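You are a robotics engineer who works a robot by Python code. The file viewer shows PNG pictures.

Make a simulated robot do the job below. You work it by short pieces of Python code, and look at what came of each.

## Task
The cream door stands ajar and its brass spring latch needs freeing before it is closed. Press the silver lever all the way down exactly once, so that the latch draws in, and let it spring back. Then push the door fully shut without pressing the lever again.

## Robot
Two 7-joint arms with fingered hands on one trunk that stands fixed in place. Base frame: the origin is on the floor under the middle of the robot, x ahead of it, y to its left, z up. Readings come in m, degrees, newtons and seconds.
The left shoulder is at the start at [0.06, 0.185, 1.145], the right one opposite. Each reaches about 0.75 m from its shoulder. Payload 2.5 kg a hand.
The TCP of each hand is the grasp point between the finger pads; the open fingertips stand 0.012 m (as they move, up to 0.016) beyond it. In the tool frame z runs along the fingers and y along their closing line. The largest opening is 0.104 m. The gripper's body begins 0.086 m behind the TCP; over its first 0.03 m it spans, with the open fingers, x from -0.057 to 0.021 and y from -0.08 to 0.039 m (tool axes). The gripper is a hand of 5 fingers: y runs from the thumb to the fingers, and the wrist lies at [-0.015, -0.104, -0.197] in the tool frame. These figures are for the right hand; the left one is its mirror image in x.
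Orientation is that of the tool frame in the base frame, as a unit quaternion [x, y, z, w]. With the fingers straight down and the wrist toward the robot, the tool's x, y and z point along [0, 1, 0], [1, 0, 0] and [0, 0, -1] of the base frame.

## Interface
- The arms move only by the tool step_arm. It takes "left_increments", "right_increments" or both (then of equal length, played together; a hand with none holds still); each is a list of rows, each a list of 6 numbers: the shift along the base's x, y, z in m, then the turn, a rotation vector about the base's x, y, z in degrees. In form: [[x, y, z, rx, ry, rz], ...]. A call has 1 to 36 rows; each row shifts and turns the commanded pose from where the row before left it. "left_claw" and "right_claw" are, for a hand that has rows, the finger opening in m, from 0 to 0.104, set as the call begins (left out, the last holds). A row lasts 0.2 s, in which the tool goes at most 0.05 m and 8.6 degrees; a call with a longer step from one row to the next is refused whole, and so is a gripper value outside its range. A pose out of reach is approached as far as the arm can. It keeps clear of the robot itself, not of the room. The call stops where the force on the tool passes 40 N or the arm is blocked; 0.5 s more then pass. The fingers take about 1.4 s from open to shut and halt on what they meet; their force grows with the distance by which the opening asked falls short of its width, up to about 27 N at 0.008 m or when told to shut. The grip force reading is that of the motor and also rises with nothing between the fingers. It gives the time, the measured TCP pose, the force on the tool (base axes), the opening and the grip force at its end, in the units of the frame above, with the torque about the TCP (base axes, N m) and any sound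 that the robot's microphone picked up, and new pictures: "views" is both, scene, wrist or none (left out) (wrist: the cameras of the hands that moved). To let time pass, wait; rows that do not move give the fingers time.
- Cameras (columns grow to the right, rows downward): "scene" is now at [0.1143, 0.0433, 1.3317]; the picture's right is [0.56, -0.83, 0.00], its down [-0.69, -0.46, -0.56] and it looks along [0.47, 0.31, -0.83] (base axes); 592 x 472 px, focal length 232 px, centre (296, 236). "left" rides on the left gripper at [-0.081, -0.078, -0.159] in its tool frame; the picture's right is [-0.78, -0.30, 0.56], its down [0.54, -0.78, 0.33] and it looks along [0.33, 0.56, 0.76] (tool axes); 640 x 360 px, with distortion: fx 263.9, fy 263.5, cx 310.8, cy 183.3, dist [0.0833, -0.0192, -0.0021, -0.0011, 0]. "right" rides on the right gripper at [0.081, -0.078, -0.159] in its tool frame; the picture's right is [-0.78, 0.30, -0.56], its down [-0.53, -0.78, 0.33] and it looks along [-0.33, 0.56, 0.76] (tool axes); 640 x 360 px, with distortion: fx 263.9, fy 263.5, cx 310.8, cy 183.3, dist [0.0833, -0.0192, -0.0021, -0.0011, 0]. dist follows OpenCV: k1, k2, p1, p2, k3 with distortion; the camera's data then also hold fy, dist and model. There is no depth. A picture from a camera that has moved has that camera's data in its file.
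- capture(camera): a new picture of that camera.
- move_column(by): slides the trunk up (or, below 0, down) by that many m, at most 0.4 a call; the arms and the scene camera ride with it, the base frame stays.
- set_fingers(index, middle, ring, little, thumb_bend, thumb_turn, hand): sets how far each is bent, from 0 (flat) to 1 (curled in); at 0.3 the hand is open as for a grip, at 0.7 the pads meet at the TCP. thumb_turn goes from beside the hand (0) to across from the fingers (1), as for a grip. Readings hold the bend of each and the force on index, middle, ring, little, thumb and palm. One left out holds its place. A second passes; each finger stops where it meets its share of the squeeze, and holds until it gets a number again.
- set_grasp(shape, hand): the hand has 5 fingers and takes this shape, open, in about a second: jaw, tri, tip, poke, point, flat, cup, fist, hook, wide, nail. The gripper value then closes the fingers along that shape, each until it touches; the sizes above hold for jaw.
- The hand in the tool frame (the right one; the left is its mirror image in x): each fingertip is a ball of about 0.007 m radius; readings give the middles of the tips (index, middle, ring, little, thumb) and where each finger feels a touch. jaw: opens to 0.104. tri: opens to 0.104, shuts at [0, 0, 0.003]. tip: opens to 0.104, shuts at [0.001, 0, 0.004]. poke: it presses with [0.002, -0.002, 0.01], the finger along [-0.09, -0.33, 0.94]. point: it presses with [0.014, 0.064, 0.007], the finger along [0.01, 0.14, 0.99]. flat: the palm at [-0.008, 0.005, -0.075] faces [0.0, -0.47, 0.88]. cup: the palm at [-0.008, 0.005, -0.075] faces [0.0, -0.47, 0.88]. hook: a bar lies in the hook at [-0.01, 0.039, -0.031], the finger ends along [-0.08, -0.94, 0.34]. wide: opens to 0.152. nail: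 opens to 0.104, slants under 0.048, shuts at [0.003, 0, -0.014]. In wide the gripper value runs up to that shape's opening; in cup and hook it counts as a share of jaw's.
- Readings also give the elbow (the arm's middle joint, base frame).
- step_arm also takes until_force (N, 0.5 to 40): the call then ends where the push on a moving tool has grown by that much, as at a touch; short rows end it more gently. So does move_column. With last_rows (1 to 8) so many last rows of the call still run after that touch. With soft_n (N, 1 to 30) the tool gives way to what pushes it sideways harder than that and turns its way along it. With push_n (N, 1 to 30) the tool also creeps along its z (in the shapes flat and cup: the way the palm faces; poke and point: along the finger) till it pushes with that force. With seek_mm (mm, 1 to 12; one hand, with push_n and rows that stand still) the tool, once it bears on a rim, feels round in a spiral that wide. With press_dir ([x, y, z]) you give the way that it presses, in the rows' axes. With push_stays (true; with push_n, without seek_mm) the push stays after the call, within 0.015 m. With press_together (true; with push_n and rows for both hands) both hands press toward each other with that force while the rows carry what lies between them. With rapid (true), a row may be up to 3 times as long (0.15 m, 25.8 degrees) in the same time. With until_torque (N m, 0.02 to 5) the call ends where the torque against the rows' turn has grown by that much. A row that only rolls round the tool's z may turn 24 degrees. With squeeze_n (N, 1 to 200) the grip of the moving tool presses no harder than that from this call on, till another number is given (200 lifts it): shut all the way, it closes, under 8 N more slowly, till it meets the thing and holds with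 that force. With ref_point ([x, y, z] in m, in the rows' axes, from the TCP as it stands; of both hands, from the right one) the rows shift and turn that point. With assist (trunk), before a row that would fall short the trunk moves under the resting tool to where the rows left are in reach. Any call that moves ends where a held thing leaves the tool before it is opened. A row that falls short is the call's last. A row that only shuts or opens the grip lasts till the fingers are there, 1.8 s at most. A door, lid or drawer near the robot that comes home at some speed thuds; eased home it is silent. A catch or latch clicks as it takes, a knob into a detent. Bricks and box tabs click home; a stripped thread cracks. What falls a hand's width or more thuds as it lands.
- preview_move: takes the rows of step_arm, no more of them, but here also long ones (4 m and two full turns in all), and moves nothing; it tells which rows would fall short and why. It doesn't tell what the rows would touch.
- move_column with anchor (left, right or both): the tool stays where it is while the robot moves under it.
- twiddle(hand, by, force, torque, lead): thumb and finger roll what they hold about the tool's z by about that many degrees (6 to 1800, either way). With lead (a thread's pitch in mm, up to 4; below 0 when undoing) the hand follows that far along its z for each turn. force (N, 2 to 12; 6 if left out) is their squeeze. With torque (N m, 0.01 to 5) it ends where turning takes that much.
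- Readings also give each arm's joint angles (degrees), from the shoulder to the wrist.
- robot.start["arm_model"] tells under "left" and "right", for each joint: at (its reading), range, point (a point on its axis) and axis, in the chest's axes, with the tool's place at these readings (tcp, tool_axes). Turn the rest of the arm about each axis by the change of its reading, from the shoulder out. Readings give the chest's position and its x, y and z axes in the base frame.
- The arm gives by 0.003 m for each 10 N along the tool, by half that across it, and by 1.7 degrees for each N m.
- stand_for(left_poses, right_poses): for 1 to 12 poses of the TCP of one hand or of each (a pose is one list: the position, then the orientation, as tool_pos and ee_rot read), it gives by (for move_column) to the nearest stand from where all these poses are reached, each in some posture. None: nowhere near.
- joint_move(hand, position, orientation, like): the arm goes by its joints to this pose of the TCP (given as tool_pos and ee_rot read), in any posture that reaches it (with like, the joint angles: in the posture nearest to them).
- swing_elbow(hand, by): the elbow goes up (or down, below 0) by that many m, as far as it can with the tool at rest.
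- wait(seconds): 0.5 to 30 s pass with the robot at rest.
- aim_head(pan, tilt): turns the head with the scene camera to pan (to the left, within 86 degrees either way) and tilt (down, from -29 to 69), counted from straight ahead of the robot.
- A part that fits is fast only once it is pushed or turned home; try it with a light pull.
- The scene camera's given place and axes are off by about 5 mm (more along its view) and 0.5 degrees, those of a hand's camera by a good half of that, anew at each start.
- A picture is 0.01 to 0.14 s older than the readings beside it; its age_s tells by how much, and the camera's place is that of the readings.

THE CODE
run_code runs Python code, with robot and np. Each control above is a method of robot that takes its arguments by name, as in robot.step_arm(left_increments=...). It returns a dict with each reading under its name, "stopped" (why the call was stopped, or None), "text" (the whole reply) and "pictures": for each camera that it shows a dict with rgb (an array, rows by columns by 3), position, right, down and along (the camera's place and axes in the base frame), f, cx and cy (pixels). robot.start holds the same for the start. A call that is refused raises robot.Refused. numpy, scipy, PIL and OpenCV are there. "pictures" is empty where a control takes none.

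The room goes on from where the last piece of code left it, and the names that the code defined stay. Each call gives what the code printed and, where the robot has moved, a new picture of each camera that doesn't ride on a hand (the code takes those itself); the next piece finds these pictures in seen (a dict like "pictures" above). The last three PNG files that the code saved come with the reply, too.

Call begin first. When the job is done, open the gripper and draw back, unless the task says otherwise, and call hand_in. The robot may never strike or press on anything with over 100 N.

Request:
begin()

```text
The code runs in /workdir/runs/start0.
time_s: 0.0
left_tool_pos: [0.3592, 0.357, 1.2422]
left_ee_rot: [0.707, 0.707, -0.001, 0.001]
left_contact_force: [-0.1, -0.1, -0.4]
left_torque: [0.0, -0.02, 0.0]
left_grip_width: 0.1035
left_grasp_force: 0.1
left_shape: jaw
left_bend: [0.3, 0.3, 0.3, 0.3, 0.3, 0.97]
left_finger forces: [0.0, 0.1, 0.0, 0.0, 0.0, 0.1]
left_fingertips: [[-0.0058, 0.0582, 0.003], [0.0113, 0.0584, 0.0038], [0.0284, 0.06, 0.0002], [0.0432, 0.0576, -0.0189], [0.0, -0.0587, 0.0012]]
left_joint angles: [9.6, 118.8, 30.2, 90.8, 115.2, -89.2, 14.8]
left_elbow: [0.0529, 0.4143, 1.2834]
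right_tool_pos: [0.3232, 0.0058, 1.2103]
right_ee_rot: [0.707, 0.707, -0.001, 0.001]
right_contact_force: [0.2, -0.6, 0.4]
right_torque: [-0.01, -0.05, -0.01]
right_grip_width: 0.1035
right_grasp_force: 0.0
right_shape: jaw
right_bend: [0.3, 0.3, 0.3, 0.3, 0.3, 0.97]
right_finger forces: [0.0, 0.0, 0.0, 0.0, 0.1, 0.0]
right_fingertips: [[0.0062, 0.0579, 0.0026], [-0.0106, 0.0582, 0.0041], [-0.0283, 0.0588, -0.0004], [-0.0428, 0.057, -0.0189], [-0.0001, -0.0587, 0.0022]]
right_joint angles: [130.7, 17.5, -68.9, 104.8, -80.5, 110.4, -90.3]
right_elbow: [0.2562, -0.2481, 1.3215]
trunk travel left (down, up): [-0.7, 0.15]
chest position: [0.0027, 0.0021, 1.145]
chest axes: [[1.0, 0.0004, -0.0025], [-0.0004, 1.0, -0.0017], [0.0025, 0.0017, 1.0]]
head pan, tilt: [33.9, 55.6]
at 0 s; pictures: scene
```

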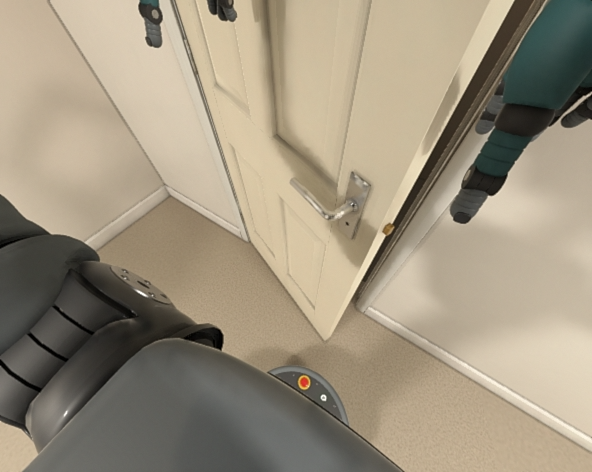

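```python
import numpy as np, cv2
from PIL import Image
print(robot.start.keys())
print(robot.start['arm_model'])
def save(p,name,s=2):
    im=Image.fromarray(p['rgb']); im=im.resize((im.width*s,im.height*s),Image.LANCZOS); im.save(name)
P={}
for c in ['scene','left','right']:
    r=robot.capture(camera=c)
    p=r['pictures'][c]; P[c+'0']=p
    print(c,{k:v for k,v in p.items() if k!='rgb'})
    save(p,c+'0.png')
```

```text
dict_keys(['stopped', 'text', 'time_s', 'left_tool_pos', 'left_ee_rot', 'left_contact_force', 'left_torque', 'left_grip_width', 'left_grasp_force', 'left_shape', 'left_bend', 'left_finger forces', 'left_fingertips', 'left_joint angles', 'left_elbow', 'right_tool_pos', 'right_ee_rot', 'right_contact_force', 'right_torque', 'right_grip_width', 'right_grasp_force', 'right_shape', 'right_bend', 'right_finger forces', 'right_fingertips', 'right_joint angles', 'right_elbow', 'trunk travel left (down, up)', 'chest position', 'chest axes', 'head pan, tilt', 'pictures', 'arm_model'])
{'left': {'at': [9.58, 118.82, 30.22, 90.83, 115.25, -89.21, 14.8], 'range': [[-66.0, 170.0], [-23.0, 147.0], [-147.0, 147.0], [2.0, 144.0], [-164.0, 164.0], [-115.0, 115.0], [-172.0, 172.0]], 'point': [[0.0572, 0.1228, 0.0003], [0.0572, 0.183, 0.0004], [0.0506, 0.2539, 0.039], [0.0507, 0.4145, 0.1407], [0.1128, 0.411, 0.1972], [0.2478, 0.3666, 0.2966], [0.2811, 0.3667, 0.2528]], 'axis': [[0.0, -1.0, -0.0017], [0.9856, -0.0003, 0.1689], [0.0814, -0.8754, -0.4766], [0.624, 0.4176, -0.6605], [-0.7783, 0.2562, -0.5733], [-0.2027, -0.9666, -0.1569], [-0.6051, -0.0024, 0.7962]], 'slides': [False, False, False, False, False, False, False], 'tcp': [0.353, 0.3521, 0.0997], 'tool_axes': [[-0.0008, 1.0, 0.0024], [1.0, 0.0008, 0.0041], [0.0041, 0.0024, -1.0]]}, 'right': {'at': [130.66, 17.5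, -68.85, 104.83, -80.5, 110.41, -90.31], 'range': [[-66.0, 170.0], [-23.0, 147.0], [-147.0, 147.0], [2.0, 144.0], [-164.0, 164.0], [-115.0, 115.0], [-172.0, 172.0]], 'point': [[0.0572, -0.1268, -0.0001], [0.0572, -0.187, -0.0002], [0.1157, -0.2114, 0.0502], [0.2516, -0.2507, 0.1771], [0.2485, -0.1755, 0.2146], [0.2125, -0.0132, 0.2637], [0.2458, -0.013, 0.2199]], 'axis': [[0.0, -1.0, -0.0017], [0.6535, 0.0013, -0.7569], [0.7219, -0.3017, 0.6227], [-0.6916, -0.3452, 0.6345], [-0.2075, 0.9363, 0.2832], [-0.7965, 0.0063, -0.6046], [0.6046, 0.0024, -0.7965]], 'slides': [False, False, False, False, False, False, False], 'tcp': [0.3177, 0.0024, 0.0668], 'tool_axes': [[-0.0007, 1.0, 0.0025], [1.0, 0.0007, 0.0035], [0.0035, 0.0025, -1.0]]}}
scene {'position': array([0.1143, 0.0433, 1.3317]), 'right': array([ 5.574e-01, -8.303e-01,  1.000e-04]), 'down': array([-0.6861, -0.4607, -0.563 ]), 'along': array([ 0.4675,  0.3138, -0.8264]), 'f': 232.1, 'cx': 296.0, 'cy': 236.0, 'age_s': 0.042}
left {'position': array([0.2804, 0.2752, 1.4008]), 'right': array([-0.2962, -0.7775, -0.5549]), 'down': array([-0.7778,  0.5335, -0.3322]), 'along': array([ 0.5542,  0.3332, -0.7628]), 'f': 263.9, 'cx': 310.8, 'cy': 183.3, 'fy': 263.5, 'dist': array([ 0.0833, -0.0192, -0.0021, -0.0011,  0.    ]), 'model': 'radial', 'age_s': 0.028}
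right {'position': array([0.2448, 0.0882, 1.3698]), 'right': array([ 0.2978, -0.7757,  0.5565]), 'down': array([-0.7769, -0.5355, -0.3309]), 'along': array([ 0.5547, -0.3338, -0.7621]), 'f': 263.9, 'cx': 310.8, 'cy': 183.3, 'fy': 263.5, 'dist': array([ 0.0833, -0.0192, -0.0021, -0.0011,  0.    ]), 'model': 'radial', 'age_s': 0.017}
at 0 s; pictures: scene0.png, left0.png, right0.png
```

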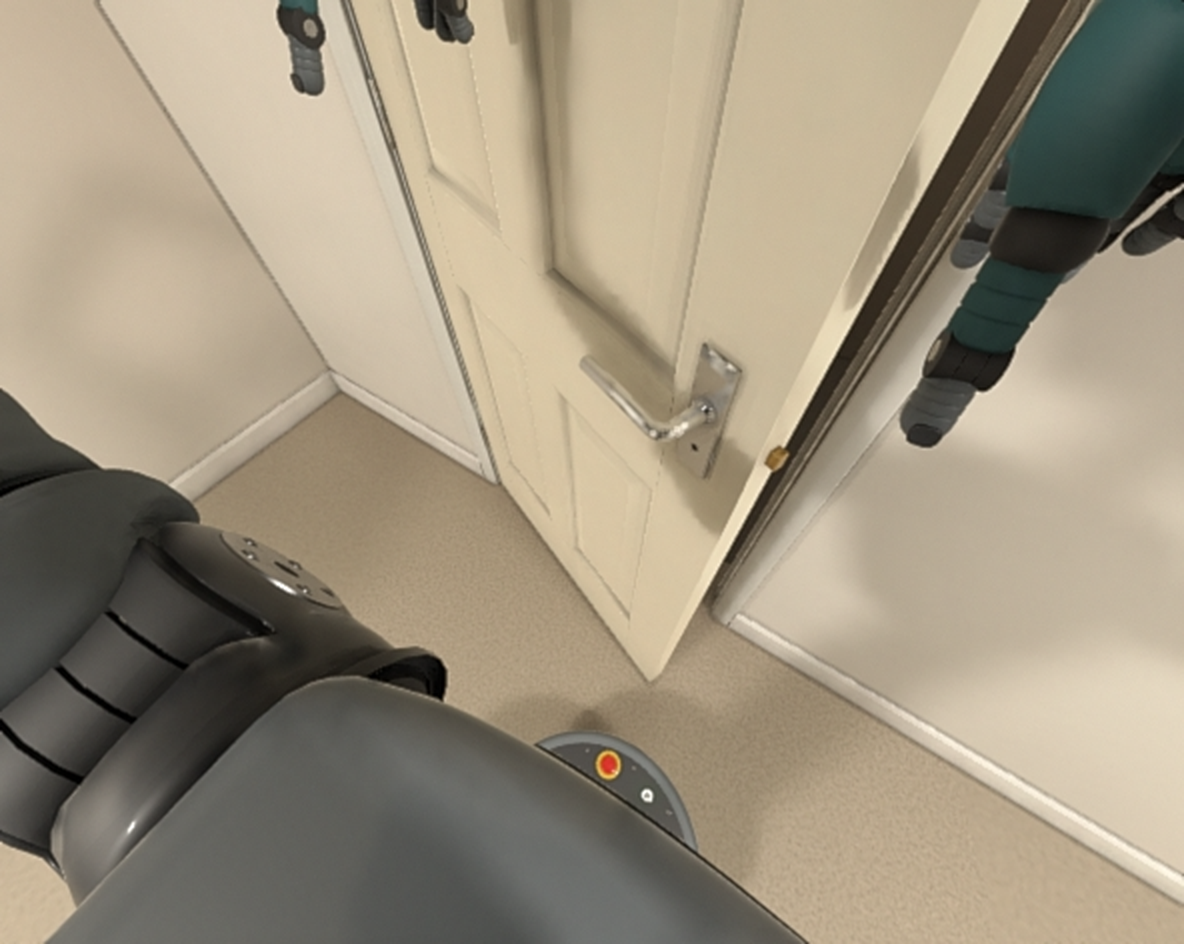

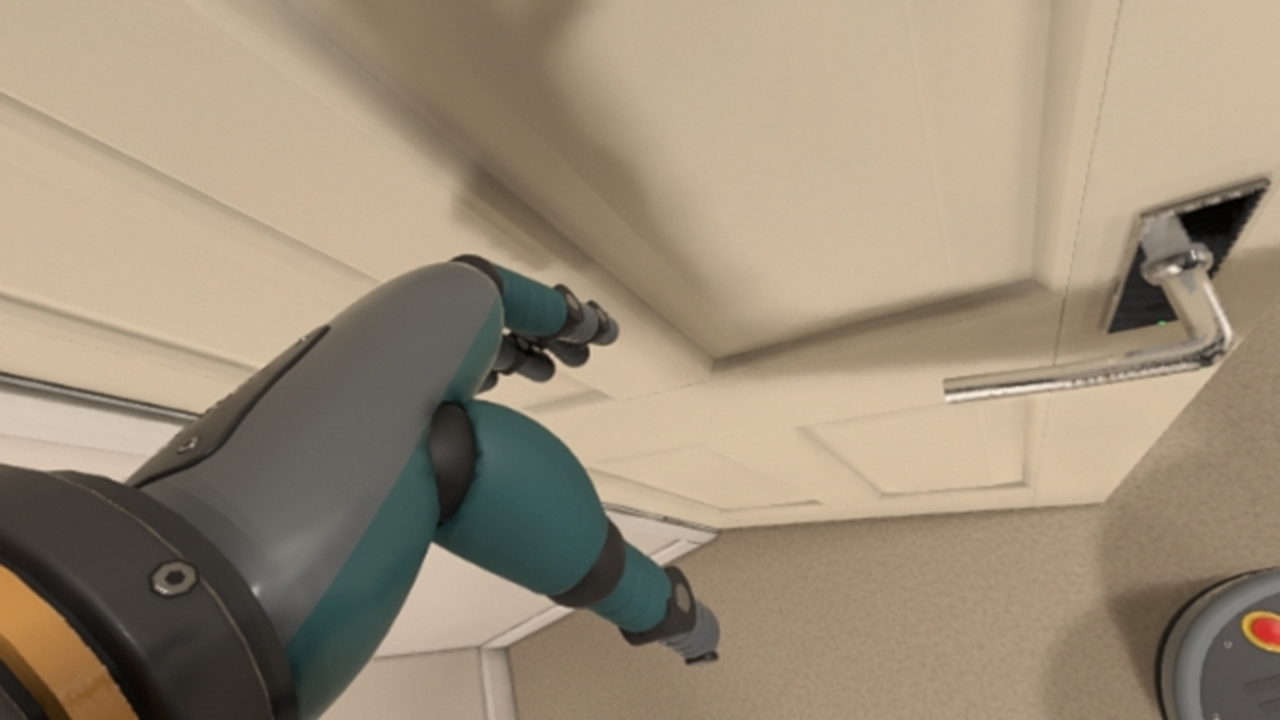

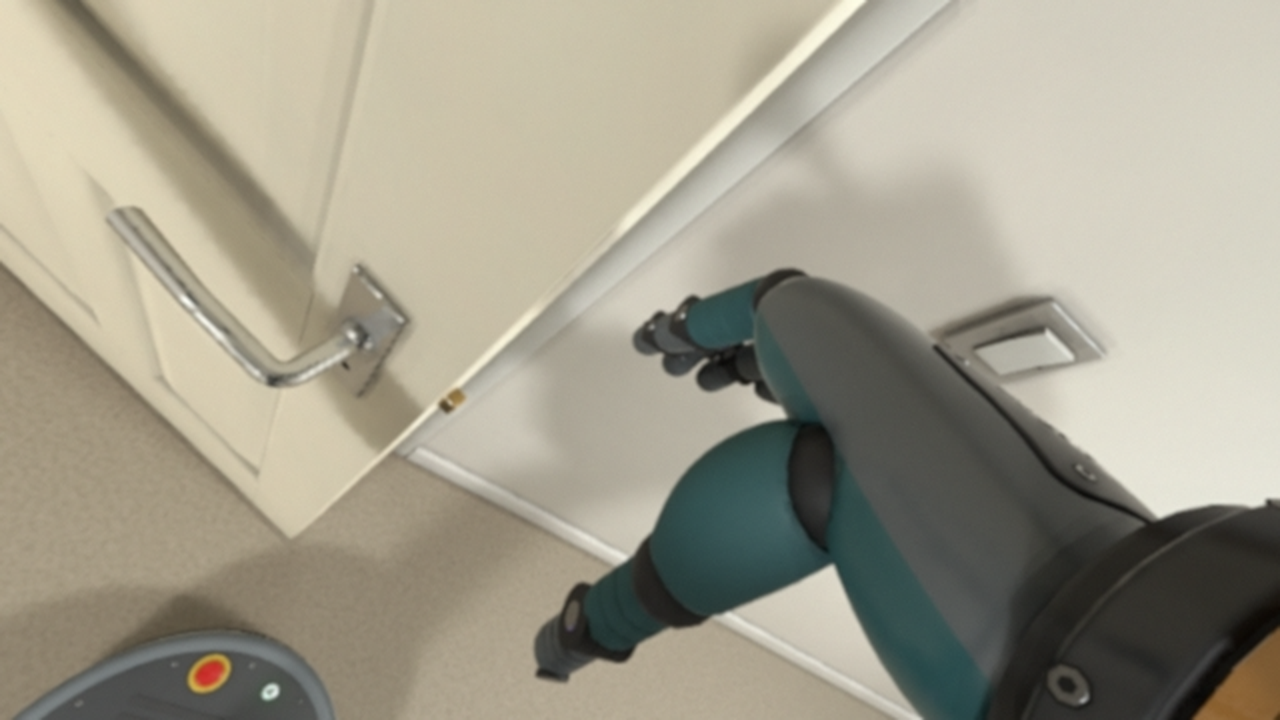

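```python
def ray(p,u,v):
    if 'dist' in p:
        K=np.array([[p['f'],0,p['cx']],[0,p['fy'],p['cy']],[0,0,1]])
        x,y=cv2.undistortPoints(np.array([[[u,v]]],float),K,np.array(p['dist']))[0,0]
    else:
        x,y=(u-p['cx'])/p['f'],(v-p['cy'])/p['f']
    d=np.array(p['along'])+x*np.array(p['right'])+y*np.array(p['down'])
    return np.array(p['position']),d/np.linalg.norm(d)
def tri(obs,s=2):
    A=np.zeros((3,3));b=np.zeros(3);R=[]
    for p,u,v in obs:
        o,d=ray(p,u/s,v/s);M=np.eye(3)-np.outer(d,d);A+=M;b+=M@o;R.append((o,M))
    x=np.linalg.solve(A,b)
    return x.round(4),[round(float(np.linalg.norm(M@(x-o))),4) for o,M in R]
def onz(p,u,v,z=0,s=2):
    o,d=ray(p,u/s,v/s);return (o+d*(z-o[2])/d[2]).round(4)
def proj(p,X):
    X=np.array(X)-p['position'];c=np.array([X@p['right'],X@p['down'],X@p['along']])
    if 'dist' in p:
        K=np.array([[p['f'],0,p['cx']],[0,p['fy'],p['cy']],[0,0,1]])
        return cv2.projectPoints(c[None],np.zeros(3),np.zeros(3),K,np.array(p['dist']))[0][0,0]
    return np.array([p['cx']+p['f']*c[0]/c[2],p['cy']+p['f']*c[1]/c[2]])
S,L,Rr=P['scene0'],P['left0'],P['right0']
print('tip',tri([(S,585,362),(L,945,391),(Rr,120,213)]))
print('elbow',tri([(S,657,432),(L,1222,350),(Rr,277,378)]))
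print('base',tri([(S,705,410),(L,1178,262),(Rr,356,335)]))
print('latch',tri([(S,777,458),(Rr,452,401)]))
print('corner',tri([(S,652,682),(L,1105,502),(Rr,291,539)]))
print('hinge',tri([(S,500,484),(L,720,530)]))
print('plate TL',tri([(S,706,343),(L,1141,214),(Rr,358,264)]))
print('plate TR',tri([(S,741,371),(L,1270,179),(Rr,410,320)]))
print('panel corner',tri([(S,551,272),(L,714,362)]))
print('floor',onz(S,652,682),onz(S,500,484),onz(S,722,622),onz(S,1184,900),onz(S,338,392),onz(S,190,503))
print('switch',onz(Rr,1025,350,1.0))
```

```text
tip (array([0.3958, 0.2395, 1.0193]), [0.001, 0.0022, 0.0011])
elbow (array([0.3514, 0.1341, 1.0278]), [0.0021, 0.0009, 0.0016])
base (array([0.4004, 0.1145, 1.0233]), [0.0006, 0.0019, 0.0014])
latch (array([0.3997, 0.0421, 1.0065]), [0.0001, 0.0001])
corner (array([ 0.3939,  0.0462, -0.0088]), [0.0069, 0.0035, 0.0034])
hinge (array([ 0.6647,  0.7988, -0.0311]), [0.0007, 0.0007])
plate TL (array([0.4113, 0.1319, 1.0813]), [0.0003, 0.0008, 0.0009])
plate TR (array([0.3969, 0.0948, 1.082 ]), [0.0009, 0.0001, 0.0008])
panel corner (array([0.5096, 0.3643, 1.0108]), [0.0027, 0.0027])
floor [0.3966 0.0409 0.    ] [0.6516 0.7819 0.    ] [ 0.6451 -0.046   0.    ] [ 0.6545 -1.1147  0.    ] [0.6269 1.5906 0.    ] [0.0202 1.5877 0.    ]
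switch [ 1.1054 -0.8727  1.    ]
at 0 s; pictures: none, as the robot has not moved
```

```python
from scipy.spatial.transform import Rotation as Rot
a=np.radians(20.5)
T=np.array([np.sin(a),np.cos(a),0]); N=np.array([np.cos(a),-np.sin(a),0]); U=np.array([0,0,1.])
SP=np.array([0.4004,0.1145,1.023])
def toolR(tilt,N=N,T=T):
    # tilt: degrees of tool z away from straight down toward N
    c,s=np.cos(np.radians(tilt)),np.sin(np.radians(tilt))
    z=-c*U+s*N; y=c*N+s*U; x=np.cross(y,z)
    return Rot.from_matrix(np.c_[x,y,z])
R0=toolR(28); print(R0.as_matrix().round(3))
cont=np.array([0.003,0.082,-0.03])
C=SP-0.052*N+0.08*T+0.01*U
p0=C-R0.apply(cont)
poses=[]
for th in [0,15,30,45]:
    Q=Rot.from_rotvec(-N*np.radians(th))
    p=SP+Q.apply(p0-SP); poses.append(list(p)+list((Q*R0).as_quat()))
    print(th,p.round(3),(p+(Q*R0).apply([0.015,-0.104,-0.197])).round(3), (SP+Q.apply(C-SP)).round(3))
print(robot.stand_for(left_poses=poses))
last=robot.start
cur=np.array(last['left_tool_pos']);Rc=Rot.from_quat(last['left_ee_rot'])
rows=[list(p0+[0,0,0.05]-cur)+list((R0*Rc.inv()).as_rotvec(degrees=True)),[0,0,-0.05,0,0,0]]
for i in range(3):
    rows.append(list(np.array(poses[i+1][:3])-poses[i][:3])+list(-N*15))
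print(robot.preview_move(left_increments=rows)['text'])
```

```text
[[ 0.35   0.827  0.44 ]
 [ 0.937 -0.309 -0.164]
 [-0.     0.469 -0.883]]
0 [0.324 0.225 0.968] [0.157 0.304 1.093] [0.38  0.208 1.033]
15 [0.318 0.209 0.95 ] [0.162 0.318 1.067] [0.38  0.208 1.012]
30 [0.311 0.19  0.937] [0.165 0.325 1.038] [0.378 0.202 0.992]
45 [0.303 0.168 0.93 ] [0.165 0.325 1.008] [0.374 0.192 0.974]
{'stopped': None, 'text': 'by: 0.1', 'by': 0.1, 'pictures': {}}
left hand would fall short: row 1, 2, 3, 4, 5 (row 1: joint 4 at its end (1 is at the shoulder); short by 0.078 m and 10.0 degrees; another posture of the arm reaches the last pose; with assist the robot looks for a place from which the rows are in reach)
left fingertips at the last pose, as now bent (base frame): [[0.355, 0.16, 0.951], [0.36, 0.17, 0.939], [0.365, 0.185, 0.93], [0.361, 0.209, 0.93], [0.246, 0.164, 0.909]]
at 0 s; pictures: scene
```

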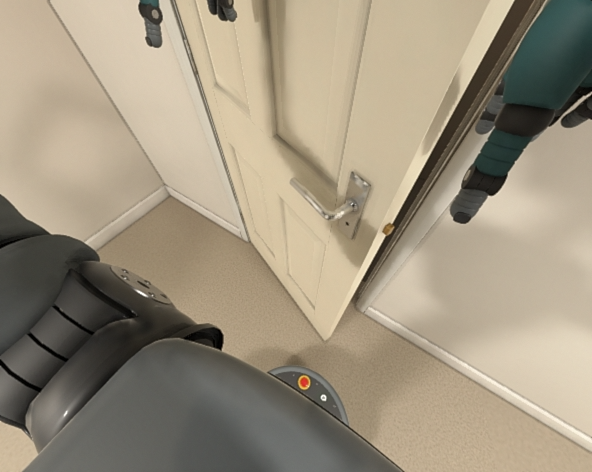

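```python
from scipy.optimize import least_squares
AM=robot.start['arm_model']
def fk(h,q,chest=np.array([0.0027,0.0021,1.145])):
    m=AM[h];R=Rot.identity();t=np.zeros(3);pts=[]
    for i in range(7):
        ax=np.array(m['axis'][i]);ax=ax/np.linalg.norm(ax);p=np.array(m['point'][i])
        pts.append(R.apply(p)+t+chest)
        Q=Rot.from_rotvec(ax*np.radians(q[i]-m['at'][i]))
        t=t+R.apply(p-Q.apply(p));R=R*Q
    return R.apply(m['tcp'])+t+chest, R*Rot.from_matrix(np.array(m['tool_axes']).T),np.array(pts)
def ik(h,p,R,q0,dz=0,w=1e-4):
    rg=np.array(AM[h]['range']);ch=np.array([0.0027,0.0021,1.145+dz])
    def f(q):
        pp,RR,_=fk(h,q,ch)
        return np.r_[pp-p,0.3*(RR*R.inv()).as_rotvec(),w*np.radians(q-q0)]
    s=least_squares(f,np.clip(q0,rg[:,0]+1,rg[:,1]-1),bounds=(rg[:,0],rg[:,1]),max_nfev=60)
    return s.x,np.linalg.norm(s.fun[:6]),fk(h,s.x,ch)[2]
print(fk('left',AM['left']['at'])[0],fk('left',AM['left']['at'])[2].round(3))
rng=np.random.default_rng(0)
rg=np.array(AM['left']['range'])
for dz in [0.14]:
  for k in range(14):
    q0=np.array(AM['left']['at']) if k==0 else rng.uniform(rg[:,0],rg[:,1])
    q,e,pts=ik('left',np.array(poses[0][:3]),Rot.from_quat(poses[0][3:]),q0,dz)
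    if e<1e-3: print(k,dz,q.round(0),pts[3].round(3))
```

```text
[0.3557 0.3542 1.2447] [[0.06  0.125 1.145]
 [0.06  0.185 1.145]
 [0.053 0.256 1.184]
 [0.053 0.417 1.286]
 [0.115 0.413 1.342]
 [0.25  0.369 1.442]
 [0.284 0.369 1.398]]
0 0.14 [-57.  53.  13. 133.   2. -10.  41.] [-0.062  0.404  1.182]
1 0.14 [  72.   93. -134.  133.  115.   37.  -54.] [0.055 0.456 1.273]
4 0.14 [ -41.   15.   25.  133. -114.   42.  137.] [-0.096  0.263  1.078]
5 0.14 [ -23.  -13.   42.  133. -117.   73.  119.] [-0.031  0.14   1.034]
6 0.14 [ -54.   47.   15.  133. -148.   13. -172.] [-0.076  0.385  1.164]
10 0.14 [-29.  -6.  36. 133.  65. -65. -56.] [-0.056  0.171  1.041]
11 0.14 [ 23.  92. -87. 133. -66. -39. 128.] [0.065 0.456 1.278]
12 0.14 [  64.   93. -127.  133.  -66.  -37.  127.] [0.057 0.456 1.274]
13 0.14 [ -40.   13.   26.  133. -114.   45.  135.] [-0.094  0.253  1.073]
at 0 s; pictures: none, as the robot has not moved
```

```python
def show(r,hs=('left',)):
    global last
    last=r
    print('t',r.get('time_s'),'stopped',r['stopped'],[ (k,v) for k,v in r.items() if 'sound' in k or 'heard' in k])
    for h in hs:
        print(h,'pos',r[h+'_tool_pos'],'rot',r[h+'_ee_rot'],'F',r[h+'_contact_force'],'Tq',r[h+'_torque'],'ff',r.get(h+'_finger forces'),'q',r[h+'_joint angles'],'elb',r[h+'_elbow'])
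rowsR=[[-0.01,-0.025,0,0,0,0]]*4
rowsL=[[-0.012,0.005,0,0,0,0]]*4
print(robot.preview_move(left_increments=rowsL,right_increments=rowsR)['text'])
r=robot.step_arm(left_increments=rowsL,right_increments=rowsR); print(r['text'])
r=robot.move_column(by=0.13); show(r,('left','right')); print(r['chest position'],r['trunk travel left (down, up)'])
```

```text
every row is in reach
left fingertips at the last pose, as now bent (base frame): [[0.368, 0.369, 1.239], [0.369, 0.386, 1.238], [0.37, 0.403, 1.242], [0.367, 0.418, 1.261], [0.251, 0.375, 1.24]]
right fingertips at the last pose, as now bent (base frame): [[0.34, -0.089, 1.208], [0.341, -0.106, 1.207], [0.341, -0.123, 1.211], [0.339, -0.138, 1.23], [0.223, -0.095, 1.209]]
time_s: 2.0
left_tool_pos: [0.3109, 0.376, 1.2424]
left_ee_rot: [0.707, 0.707, -0.001, 0.0]
left_contact_force: [-0.4, 0.3, -0.3]
left_torque: [0.01, 0.02, 0.04]
left_grip_width: 0.1035
left_grasp_force: 0.1
left_shape: jaw
left_bend: [0.3, 0.3, 0.3, 0.3, 0.3, 0.97]
left_finger forces: [0.0, 0.0, 0.0, 0.0, 0.0, 0.0]
left_fingertips: [[-0.0058, 0.0582, 0.003], [0.0113, 0.0584, 0.0038], [0.0284, 0.06, 0.0002], [0.0432, 0.0576, -0.0189], [0.0, -0.0587, 0.0012]]
left_joint angles: [21.9, 111.6, 27.8, 94.2, 111.9, -99.3, 14.1]
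left_elbow: [0.0344, 0.4305, 1.253]
right_tool_pos: [0.2816, -0.0968, 1.2123]
right_ee_rot: [0.707, 0.707, -0.001, 0.001]
right_contact_force: [-0.3, -0.4, 0.9]
right_torque: [0.01, -0.01, 0.02]
right_grip_width: 0.1035
right_grasp_force: 0.1
right_shape: jaw
right_bend: [0.3, 0.3, 0.3, 0.3, 0.3, 0.97]
right_finger forces: [0.0, 0.1, 0.0, 0.0, 0.0, 0.0]
right_fingertips: [[0.0062, 0.0579, 0.0026], [-0.0106, 0.0582, 0.0041], [-0.0283, 0.0588, -0.0004], [-0.0428, 0.057, -0.0189], [-0.0001, -0.0587, 0.0022]]
right_joint angles: [143.6, 42.1, -75.1, 120.0, -65.5, 105.5, -97.2]
right_elbow: [0.1837, -0.352, 1.3205]
left joints allow a turn about the tool's z of: [70.0, -100.0]
right joints allow a turn about the tool's z of: [80.0, -70.0]
trunk travel left (down, up): [-0.7, 0.15]
chest position: [0.0027, 0.0014, 1.1459]
chest axes: [[1.0, 0.0, -0.0019], [0.0, 1.0, -0.0012], [0.0019, 0.0012, 1.0]]
head pan, tilt: [33.9, 55.6]
t 4.2 stopped None []
left pos [0.3113, 0.3775, 1.3708] rot [0.707, 0.707, -0.001, 0.0] F [0.3, 0.1, -0.3] Tq [-0.01, 0.02, -0.01] ff [0.0, 0.0, 0.0, 0.0, 0.1, 0.1] q [21.9, 111.7, 27.8, 94.1, 112.0, -99.4, 14.1] elb [0.0354, 0.4304, 1.3793]
right pos [0.2827, -0.0959, 1.3414] rot [0.708, 0.707, -0.002, 0.0] F [0.2, 0.4, -0.9] Tq [0.01, 0.02, 0.02] ff [0.0, 0.0, 0.0, 0.0, 0.1, 0.0] q [144.4, 42.2, -76.2, 119.8, -65.3, 104.9, -97.6] elb [0.1799, -0.3514, 1.45]
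[0.0028, 0.0009, 1.2739] [-0.83, 0.02]
at 4 s; pictures: scene
```

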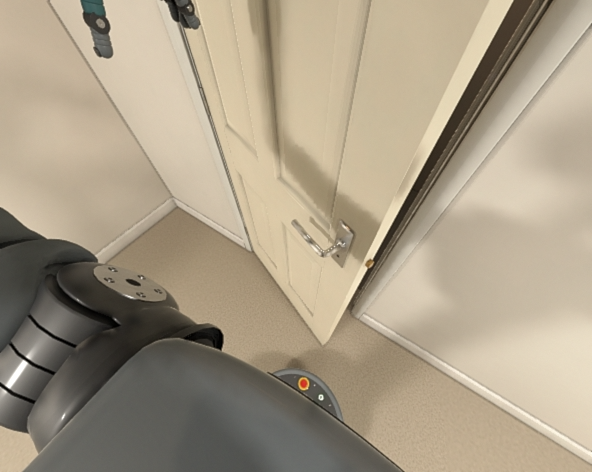

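```python
r=robot.set_grasp(shape='flat',hand='left'); show(r); print(r['left_bend'],r['left_fingertips'])
def pose(h): return np.array(last[h+'_tool_pos']),Rot.from_quat(last[h+'_ee_rot'])
def mkrows(p_from,R_from,p,R,step=0.025,deg=5):
    d=np.array(p)-p_from; rv=(R*R_from.inv()).as_rotvec(degrees=True)
    n=int(max(1,np.ceil(np.linalg.norm(d)/step),np.ceil(np.linalg.norm(rv)/deg)))
    return [list(map(float,np.r_[d/n,rv/n]))]*n
ph=p0+np.array([0,0,0.12])-0.02*N
rows=mkrows(*pose('left'),ph,R0)
print(len(rows),ph)
print(robot.preview_move(left_increments=rows+[[0.02*N[0],0.02*N[1],0,0,0,0],[0,0,-0.06,0,0,0],[0,0,-0.06,0,0,0]]+[list(np.array(poses[i+1][:3])-poses[i][:3])+list(-N*15) for i in range(3)])['text'])
def cap(c,name=None,s=2):
    p=robot.capture(camera=c)['pictures'][c]
    if name: P[name]=p; save(p,name+'.png',s)
    return p
cap('left','left1');cap('right','right1')
```

```text
t 5.1 stopped None []
left pos [0.3111, 0.376, 1.372] rot [0.707, 0.707, -0.001, 0.0] F [0.4, 0.7, 0.3] Tq [0.03, 0.0, -0.01] ff [0.1, 0.0, 0.0, 0.0, 0.0, 0.0] q [21.8, 111.8, 27.9, 94.0, 112.1, -99.4, 14.1] elb [0.037, 0.4316, 1.382]
[0.01, 0.04, 0.06, 0.03, 0.33, 0.1] [[-0.0113, 0.0939, -0.0209], [0.0109, 0.101, -0.014], [0.0318, 0.0925, -0.0168], [0.0528, 0.0728, -0.032], [-0.0458, 0.0529, -0.0462]]
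13 [0.30530114 0.23226193 1.0880149 ]
left hand would fall short: row 9, 10, 11, 12, 13, 14, 15, 16, 17, 18, 19 (row 9: joint 4 at its end (1 is at the shoulder); short by 0.026 m and 3.0 degrees; another posture of the arm reaches the last pose; with assist the robot looks for a place from which the rows are in reach)
left fingertips at the last pose, as now bent (base frame): [[0.383, 0.175, 0.983], [0.397, 0.184, 0.965], [0.392, 0.201, 0.95], [0.376, 0.226, 0.938], [0.33, 0.17, 1.009]]
at 5 s; pictures: scene, left1.png, right1.png
```

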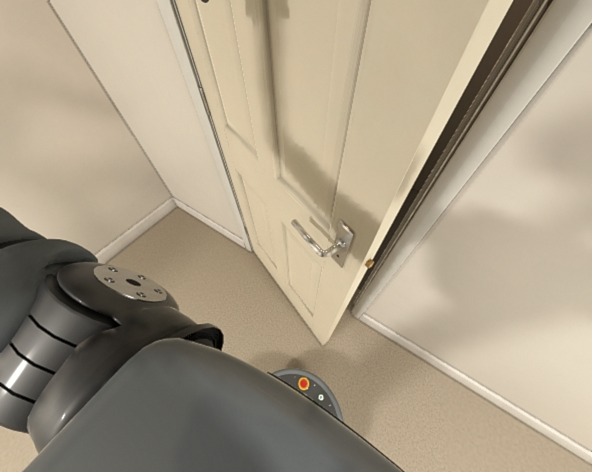

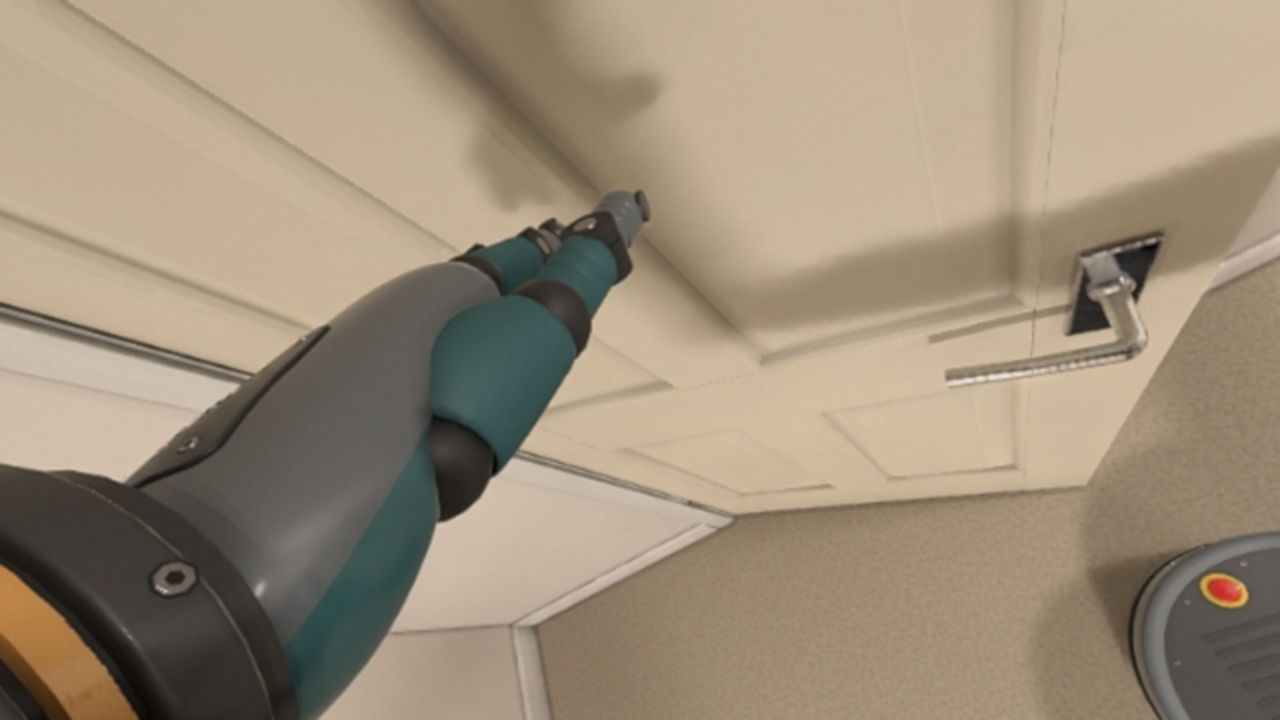

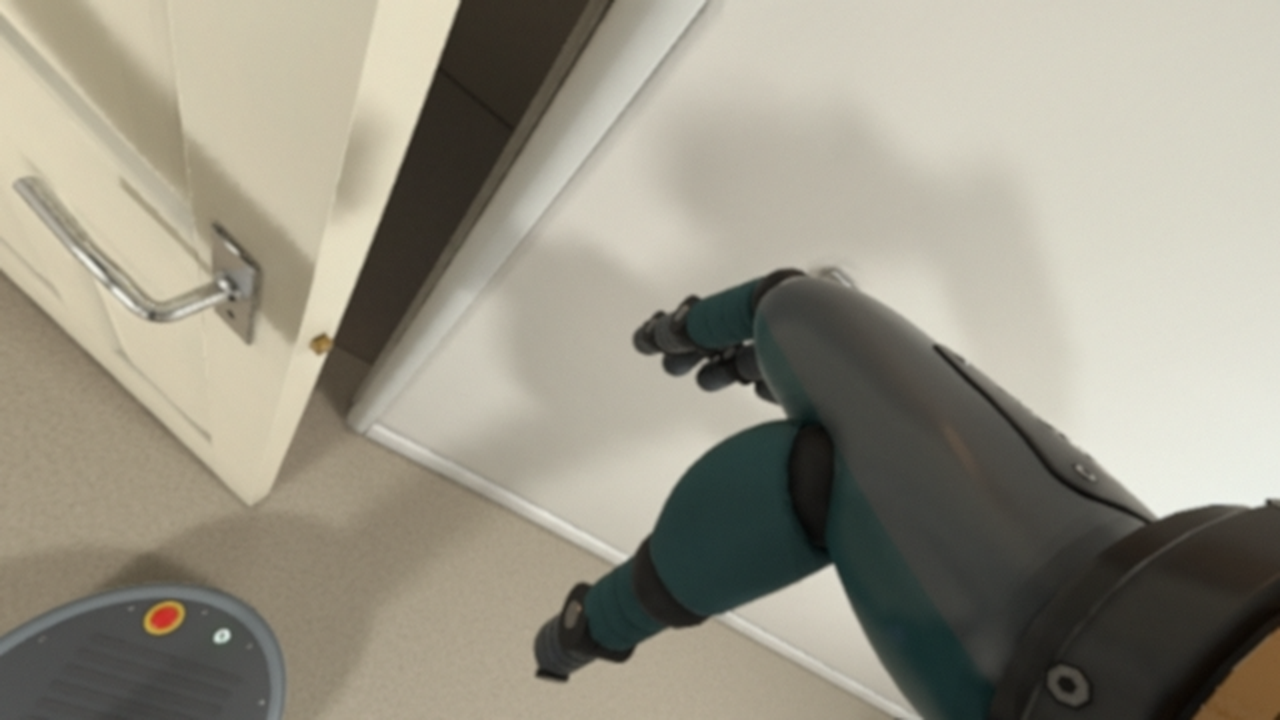

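```python
L1,R1=P['left1'],P['right1']
print('tip',tri([(S,585,362),(L,945,391),(Rr,120,213),(L1,947,379),(R1,24,184)]))
print('elbow',tri([(S,657,432),(L,1222,350),(Rr,277,378),(L1,1138,346),(R1,153,313)]))
print('base',tri([(S,705,410),(L,1178,262),(Rr,356,335),(L1,1111,288),(R1,232,287)]))
print('plate TL',tri([(S,706,343),(L,1141,214),(Rr,358,264),(L1,1080,252),(R1,217,225)]))
print('plate TR',tri([(S,741,371),(L,1270,179),(Rr,410,320),(L1,1163,232),(R1,259,268)]))
print('latch',tri([(S,777,458),(Rr,452,401),(R1,321,344)]))
print('corner',tri([(S,652,682),(L,1105,502),(Rr,291,539),(L1,1087,487),(R1,252,505)]))
print('floor',onz(L1,1087,487,0.008),onz(L1,735,514,0.008),onz(L,1105,502,0.008),onz(L,720,528,0.008),onz(R1,252,505,0.008),onz(R1,355,431))
R0=toolR(24)
cont=np.array([0.0,0,0])+0.047*np.array([0,0.88,0.47])-0.053*np.array([0,-0.47,0.88])+[0.011,0,0]
C=SP-0.052*N+0.087*T+0.01*U
p0=C-R0.apply(cont); print(p0)
def arc(p,R,th0,th1,n):
    out=[]
    for i in range(n):
        Q=Rot.from_rotvec(-N*np.radians((th1-th0)/n))
        p2=SP+Q.apply(p-SP); out.append(list(map(float,np.r_[p2-p,-N*(th1-th0)/n]))); p=p2
    return out
pc,Rc=pose('left')
w1=np.array([0.335,0.36,p0[2]+0.05])
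w2=p0+[0,0,0.04]
rows=mkrows(pc,Rc,w1,R0,0.04,8)+mkrows(w1,R0,w2,R0,0.04)+[[0,0,-0.04,0,0,0]]+arc(p0,R0,0,50,5)
print(len(rows));print(robot.preview_move(left_increments=rows)['text'])
```

```text
tip (array([0.3964, 0.2391, 1.0186]), [0.0015, 0.0017, 0.0017, 0.0027, 0.0021])
elbow (array([0.353 , 0.1333, 1.0262]), [0.0034, 0.0005, 0.0013, 0.0024, 0.0017])
base (array([0.4019, 0.1139, 1.0209]), [0.0011, 0.0017, 0.0022, 0.0013, 0.0021])
plate TL (array([0.4132, 0.1311, 1.0795]), [0.0017, 0.0004, 0.0019, 0.0032, 0.0023])
plate TR (array([0.3985, 0.0942, 1.0808]), [0.0018, 0.001, 0.0007, 0.0019, 0.001])
latch (array([0.4015, 0.0416, 1.0039]), [0.0005, 0.0008, 0.0008])
corner (array([ 0.3955,  0.0475, -0.0193]), [0.0083, 0.0028, 0.0029, 0.0058, 0.004])
floor [0.3893 0.0566 0.008 ] [0.663  0.7887 0.008 ] [0.3906 0.0518 0.008 ] [0.6595 0.7818 0.008 ] [0.3959 0.0474 0.008 ] [ 0.6415 -0.0377  0.    ]
[0.33095509 0.2216027  0.98361802]
19
left hand would fall short: row 13 (row 13: joint 4 at its end (1 is at the shoulder); short by 0.012 m and 0.0 degrees; another posture of the arm reaches the last pose; with assist the robot looks for a place from which the rows are in reach)
left fingertips at the last pose, as now bent (base frame): [[0.395, 0.174, 0.985], [0.408, 0.182, 0.966], [0.404, 0.198, 0.95], [0.388, 0.223, 0.938], [0.345, 0.174, 1.016]]
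at 5 s; pictures: scene
```

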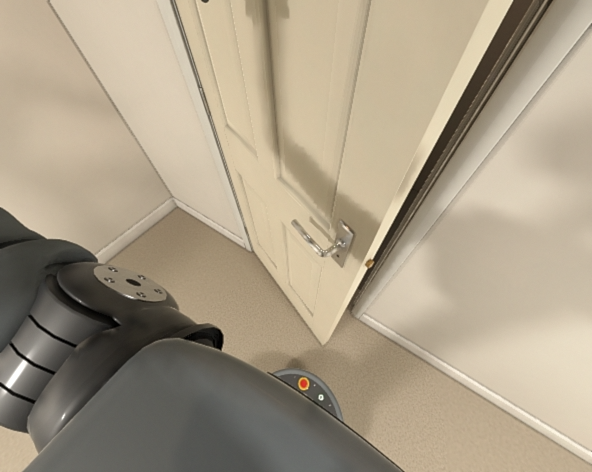

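```python
r=robot.move_column(by=0.019); show(r); print(r['chest position'])
SP=np.array([0.4012,0.1142,1.022])
R0=toolR(26)
C=SP-0.052*N+0.087*T+0.01*U
p0=C-R0.apply(cont); print(p0)
pc,Rc=pose('left')
w1=p0+0.13*T-0.02*N+0.04*U
w2=p0+[0,0,0.025]
rows1=mkrows(pc,Rc,w1,R0,0.04,8)
rows=rows1+mkrows(w1,R0,w2,R0,0.04)+[[0,0,-0.025,0,0,0]]+arc(p0,R0,0,50,5)
t=robot.preview_move(left_increments=rows)['text'];print(len(rows1),len(rows),w1,t)
if t.startswith('every'):
    r=robot.step_arm(left_increments=mkrows(pc,Rc,w1,R0,0.02,4)); show(r)
    cap('left','left2');cap('right','right2')
```

```text
t 6.0 stopped None []
left pos [0.3119, 0.3771, 1.3898] rot [0.707, 0.707, -0.001, 0.0] F [-0.4, 0.0, 0.6] Tq [-0.05, -0.02, 0.03] ff [0.0, 0.0, 0.0, 0.0, 0.0, 0.0] q [21.8, 111.7, 27.9, 94.1, 112.0, -99.4, 14.1] elb [0.0378, 0.4321, 1.3999]
[0.0028, 0.0016, 1.2943]
[0.3333982  0.22068837 0.98088375]
10 20 [0.36019172 0.3494599  1.02088375] every row is in reach
left fingertips at the last pose, as now bent (base frame): [[0.394, 0.174, 0.987], [0.411, 0.185, 0.971], [0.408, 0.203, 0.955], [0.387, 0.222, 0.937], [0.347, 0.177, 1.012]]
t 10.9 stopped None []
left pos [0.3565, 0.3472, 1.0232] rot [0.799, 0.557, 0.128, 0.185] F [-0.1, 0.0, -0.1] Tq [0.0, 0.0, 0.03] ff [0.0, 0.0, 0.0, 0.1, 0.1, 0.0] q [-16.3, 18.7, 49.6, 118.0, 75.9, -75.5, -47.3] elb [0.0017, 0.2874, 1.0489]
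at 11 s; pictures: scene, left2.png, right2.png
```

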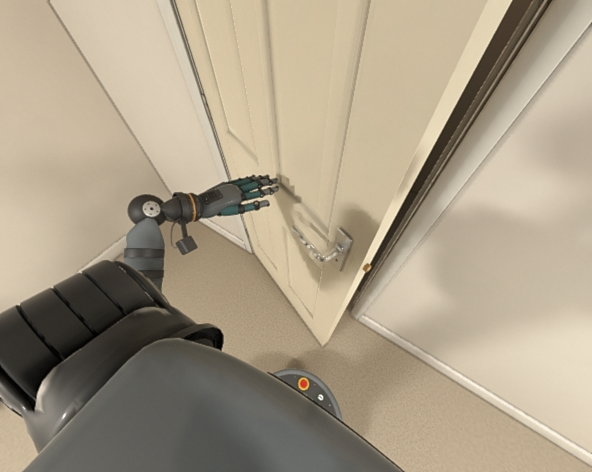

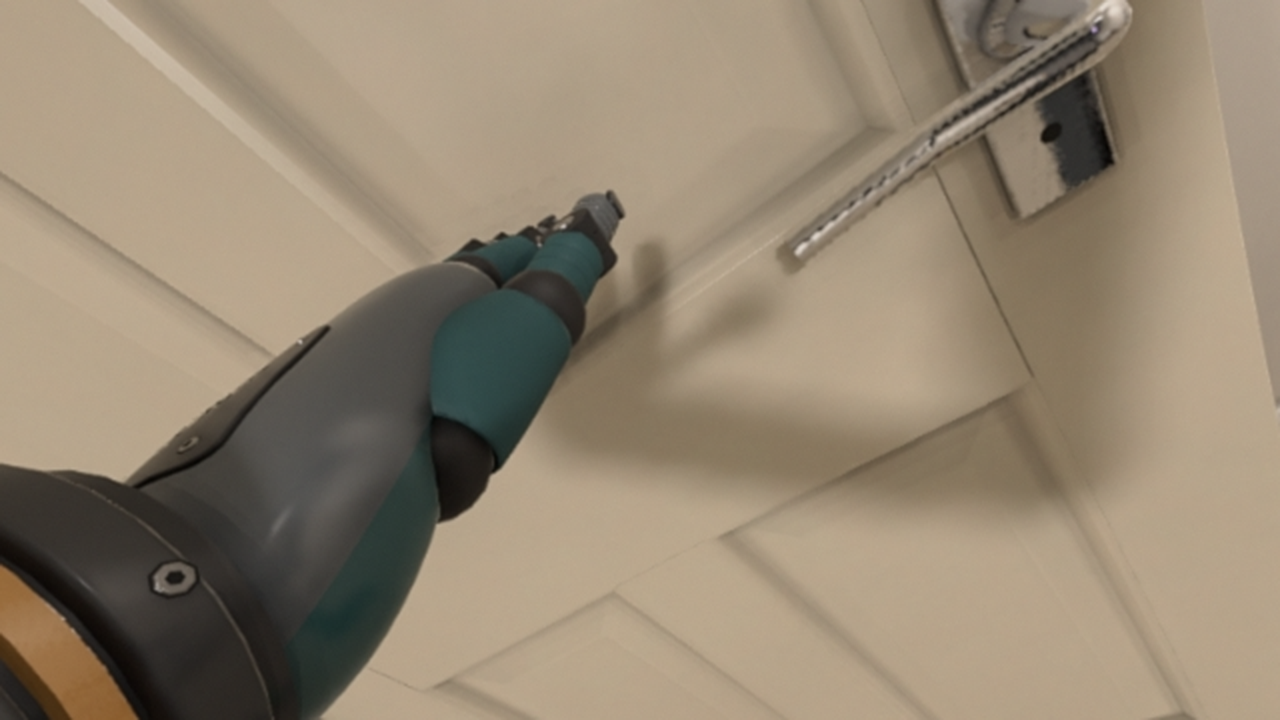

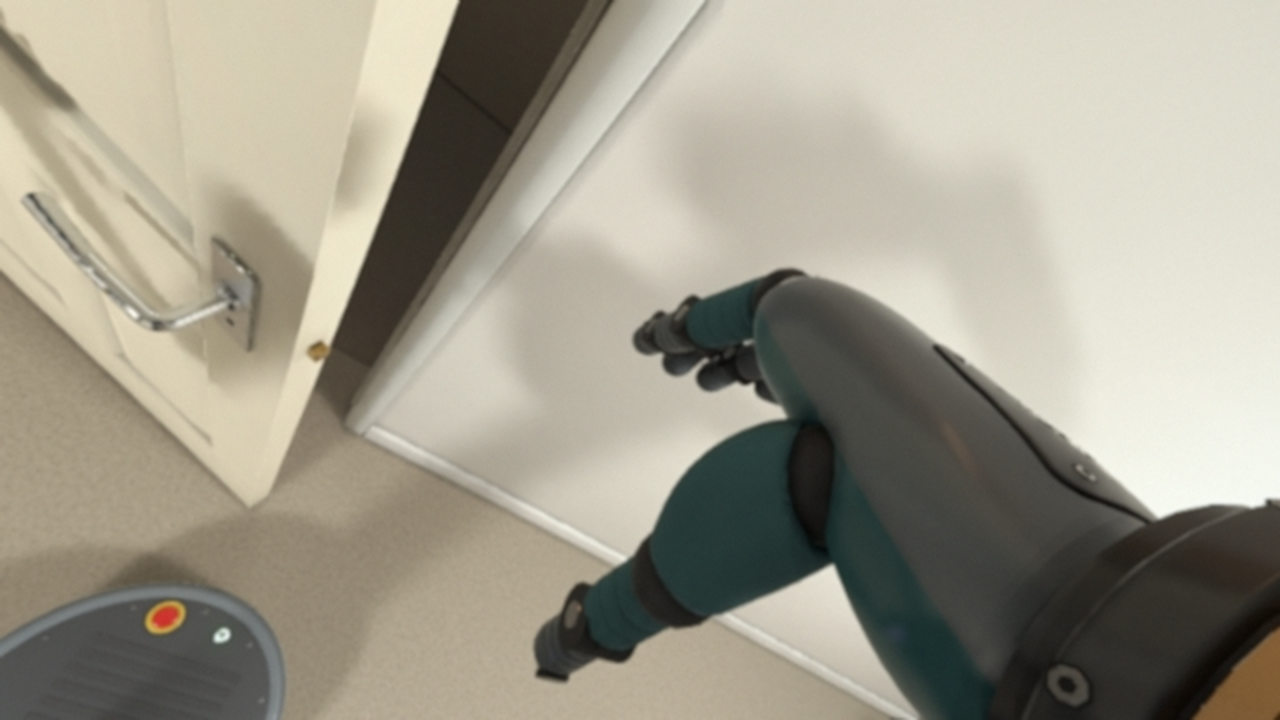

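```python
L2=P['left2']
print('tip',tri([(S,585,362),(L,945,391),(Rr,120,213),(L1,947,379),(R1,24,184),(L2,789,259)]))
print('elbow',tri([(S,657,432),(L,1222,350),(Rr,277,378),(L1,1138,346),(R1,153,313),(L2,1113,17)]))
print('plate BL',tri([(L,1106,333),(L1,1068,334),(L2,1018,220),(S,680,462)]))
print('plate BR',tri([(Rr,358,396),(R1,250,343),(L2,1119,165),(S,707,477)]))
pr,Rrr=pose('right')
Rt=Rot.from_euler('z',25,degrees=True)*toolR(15,np.array([1.,0,0]))
pt=np.array([0.31,-0.13,1.12])
rows=mkrows(pr,Rrr,pt,Rt,0.025,5)
t=robot.preview_move(right_increments=rows)['text'];print(t)
if t.startswith('every'):
    r=robot.step_arm(right_increments=rows); show(r,('left','right'))
    cap('right','right3')
```

```text
tip (array([0.3974, 0.2401, 1.0165]), [0.0013, 0.0022, 0.0018, 0.0029, 0.0022, 0.0021])
elbow (array([0.3532, 0.1333, 1.0254]), [0.0035, 0.0007, 0.0011, 0.0025, 0.0015, 0.0009])
plate BL (array([0.4137, 0.1283, 0.9253]), [0.0012, 0.0016, 0.0045, 0.005])
plate BR (array([0.3984, 0.0937, 0.9318]), [0.0017, 0.0004, 0.0019, 0.0029])
right hand would fall short: row 4, 5, 6, 7, 8, 9, 10 (row 4: joint 4 at its end (1 is at the shoulder); short by 0.005 m and 1.0 degrees; the last pose is in reach with the trunk moved by -0.2 m; with assist the robot looks for a place from which the rows are in reach)
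right fingertips at the last pose, as now bent (base frame): [[0.359, -0.1, 1.133], [0.367, -0.115, 1.132], [0.374, -0.131, 1.136], [0.374, -0.147, 1.154], [0.259, -0.153, 1.104]]
at 11 s; pictures: scene
```

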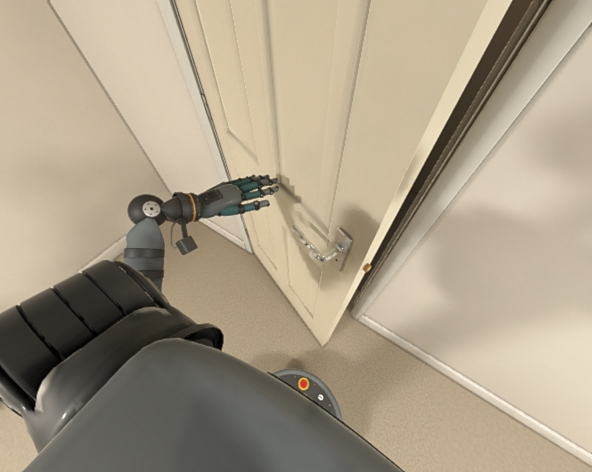

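```python
Rt=Rot.from_euler('z',50,degrees=True)*toolR(10,np.array([1.,0,0]))
pt=np.array([0.42,-0.14,1.13])
wv=np.array([0.39,-0.14,1.33])
Rm=Rot.from_euler('z',20,degrees=True)*toolR(0,np.array([1.,0,0]))
rows=mkrows(pr,Rrr,wv,Rm,0.025,5)+mkrows(wv,Rm,pt,Rt,0.025,5)
t=robot.preview_move(right_increments=rows)['text'];print(t)
if t.startswith('every'):
    r=robot.step_arm(right_increments=rows); show(r,('left','right'))
    cap('right','right3')
```

```text
right hand would fall short: row 14 (row 14: joint 7 at its end (1 is at the shoulder); short by 0.011 m and 4.0 degrees; another posture of the arm reaches the last pose; with assist the robot looks for a place from which the rows are in reach)
right fingertips at the last pose, as now bent (base frame): [[0.452, -0.092, 1.137], [0.466, -0.102, 1.137], [0.479, -0.114, 1.141], [0.487, -0.127, 1.159], [0.383, -0.184, 1.118]]
at 11 s; pictures: scene
```

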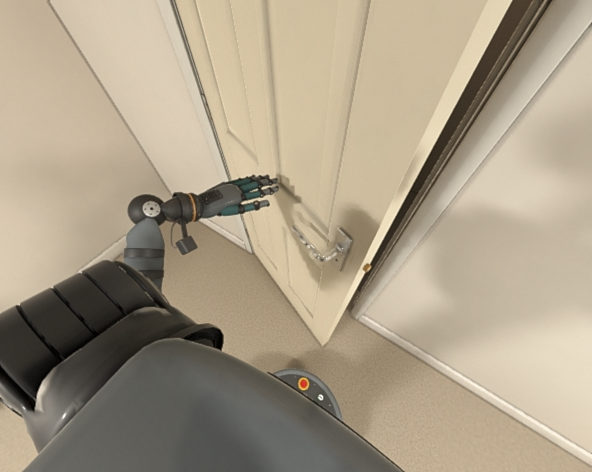

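```python
rows=rows[:12]
t=robot.preview_move(right_increments=rows)['text'];print(t)
if t.startswith('every'):
    r=robot.step_arm(right_increments=rows); show(r,('left','right'))
    cap('right','right3')
```

```text
every row is in reach
right fingertips at the last pose, as now bent (base frame): [[0.451, -0.096, 1.18], [0.464, -0.108, 1.179], [0.475, -0.12, 1.182], [0.482, -0.134, 1.201], [0.371, -0.18, 1.165]]
t 14.5 stopped None []
left pos [0.3569, 0.3462, 1.0229] rot [0.799, 0.557, 0.128, 0.185] F [0.5, 0.8, -0.5] Tq [-0.02, 0.01, -0.01] ff [0.0, 0.0, 0.0, 0.0, 0.1, 0.1] q [-16.3, 18.9, 49.8, 118.4, 76.0, -75.7, -46.7] elb [-0.0001, 0.2892, 1.0477]
right pos [0.4149, -0.1399, 1.1768] rot [0.394, 0.917, 0.063, 0.023] F [-0.4, 0.1, -0.6] Tq [-0.01, 0.0, -0.04] ff [0.0, 0.0, 0.0, 0.1, 0.0, 0.0] q [99.1, 70.9, -84.7, 124.2, -88.5, 55.7, -167.0] elb [0.1669, -0.4356, 1.311]
at 15 s; pictures: scene, right3.png
```

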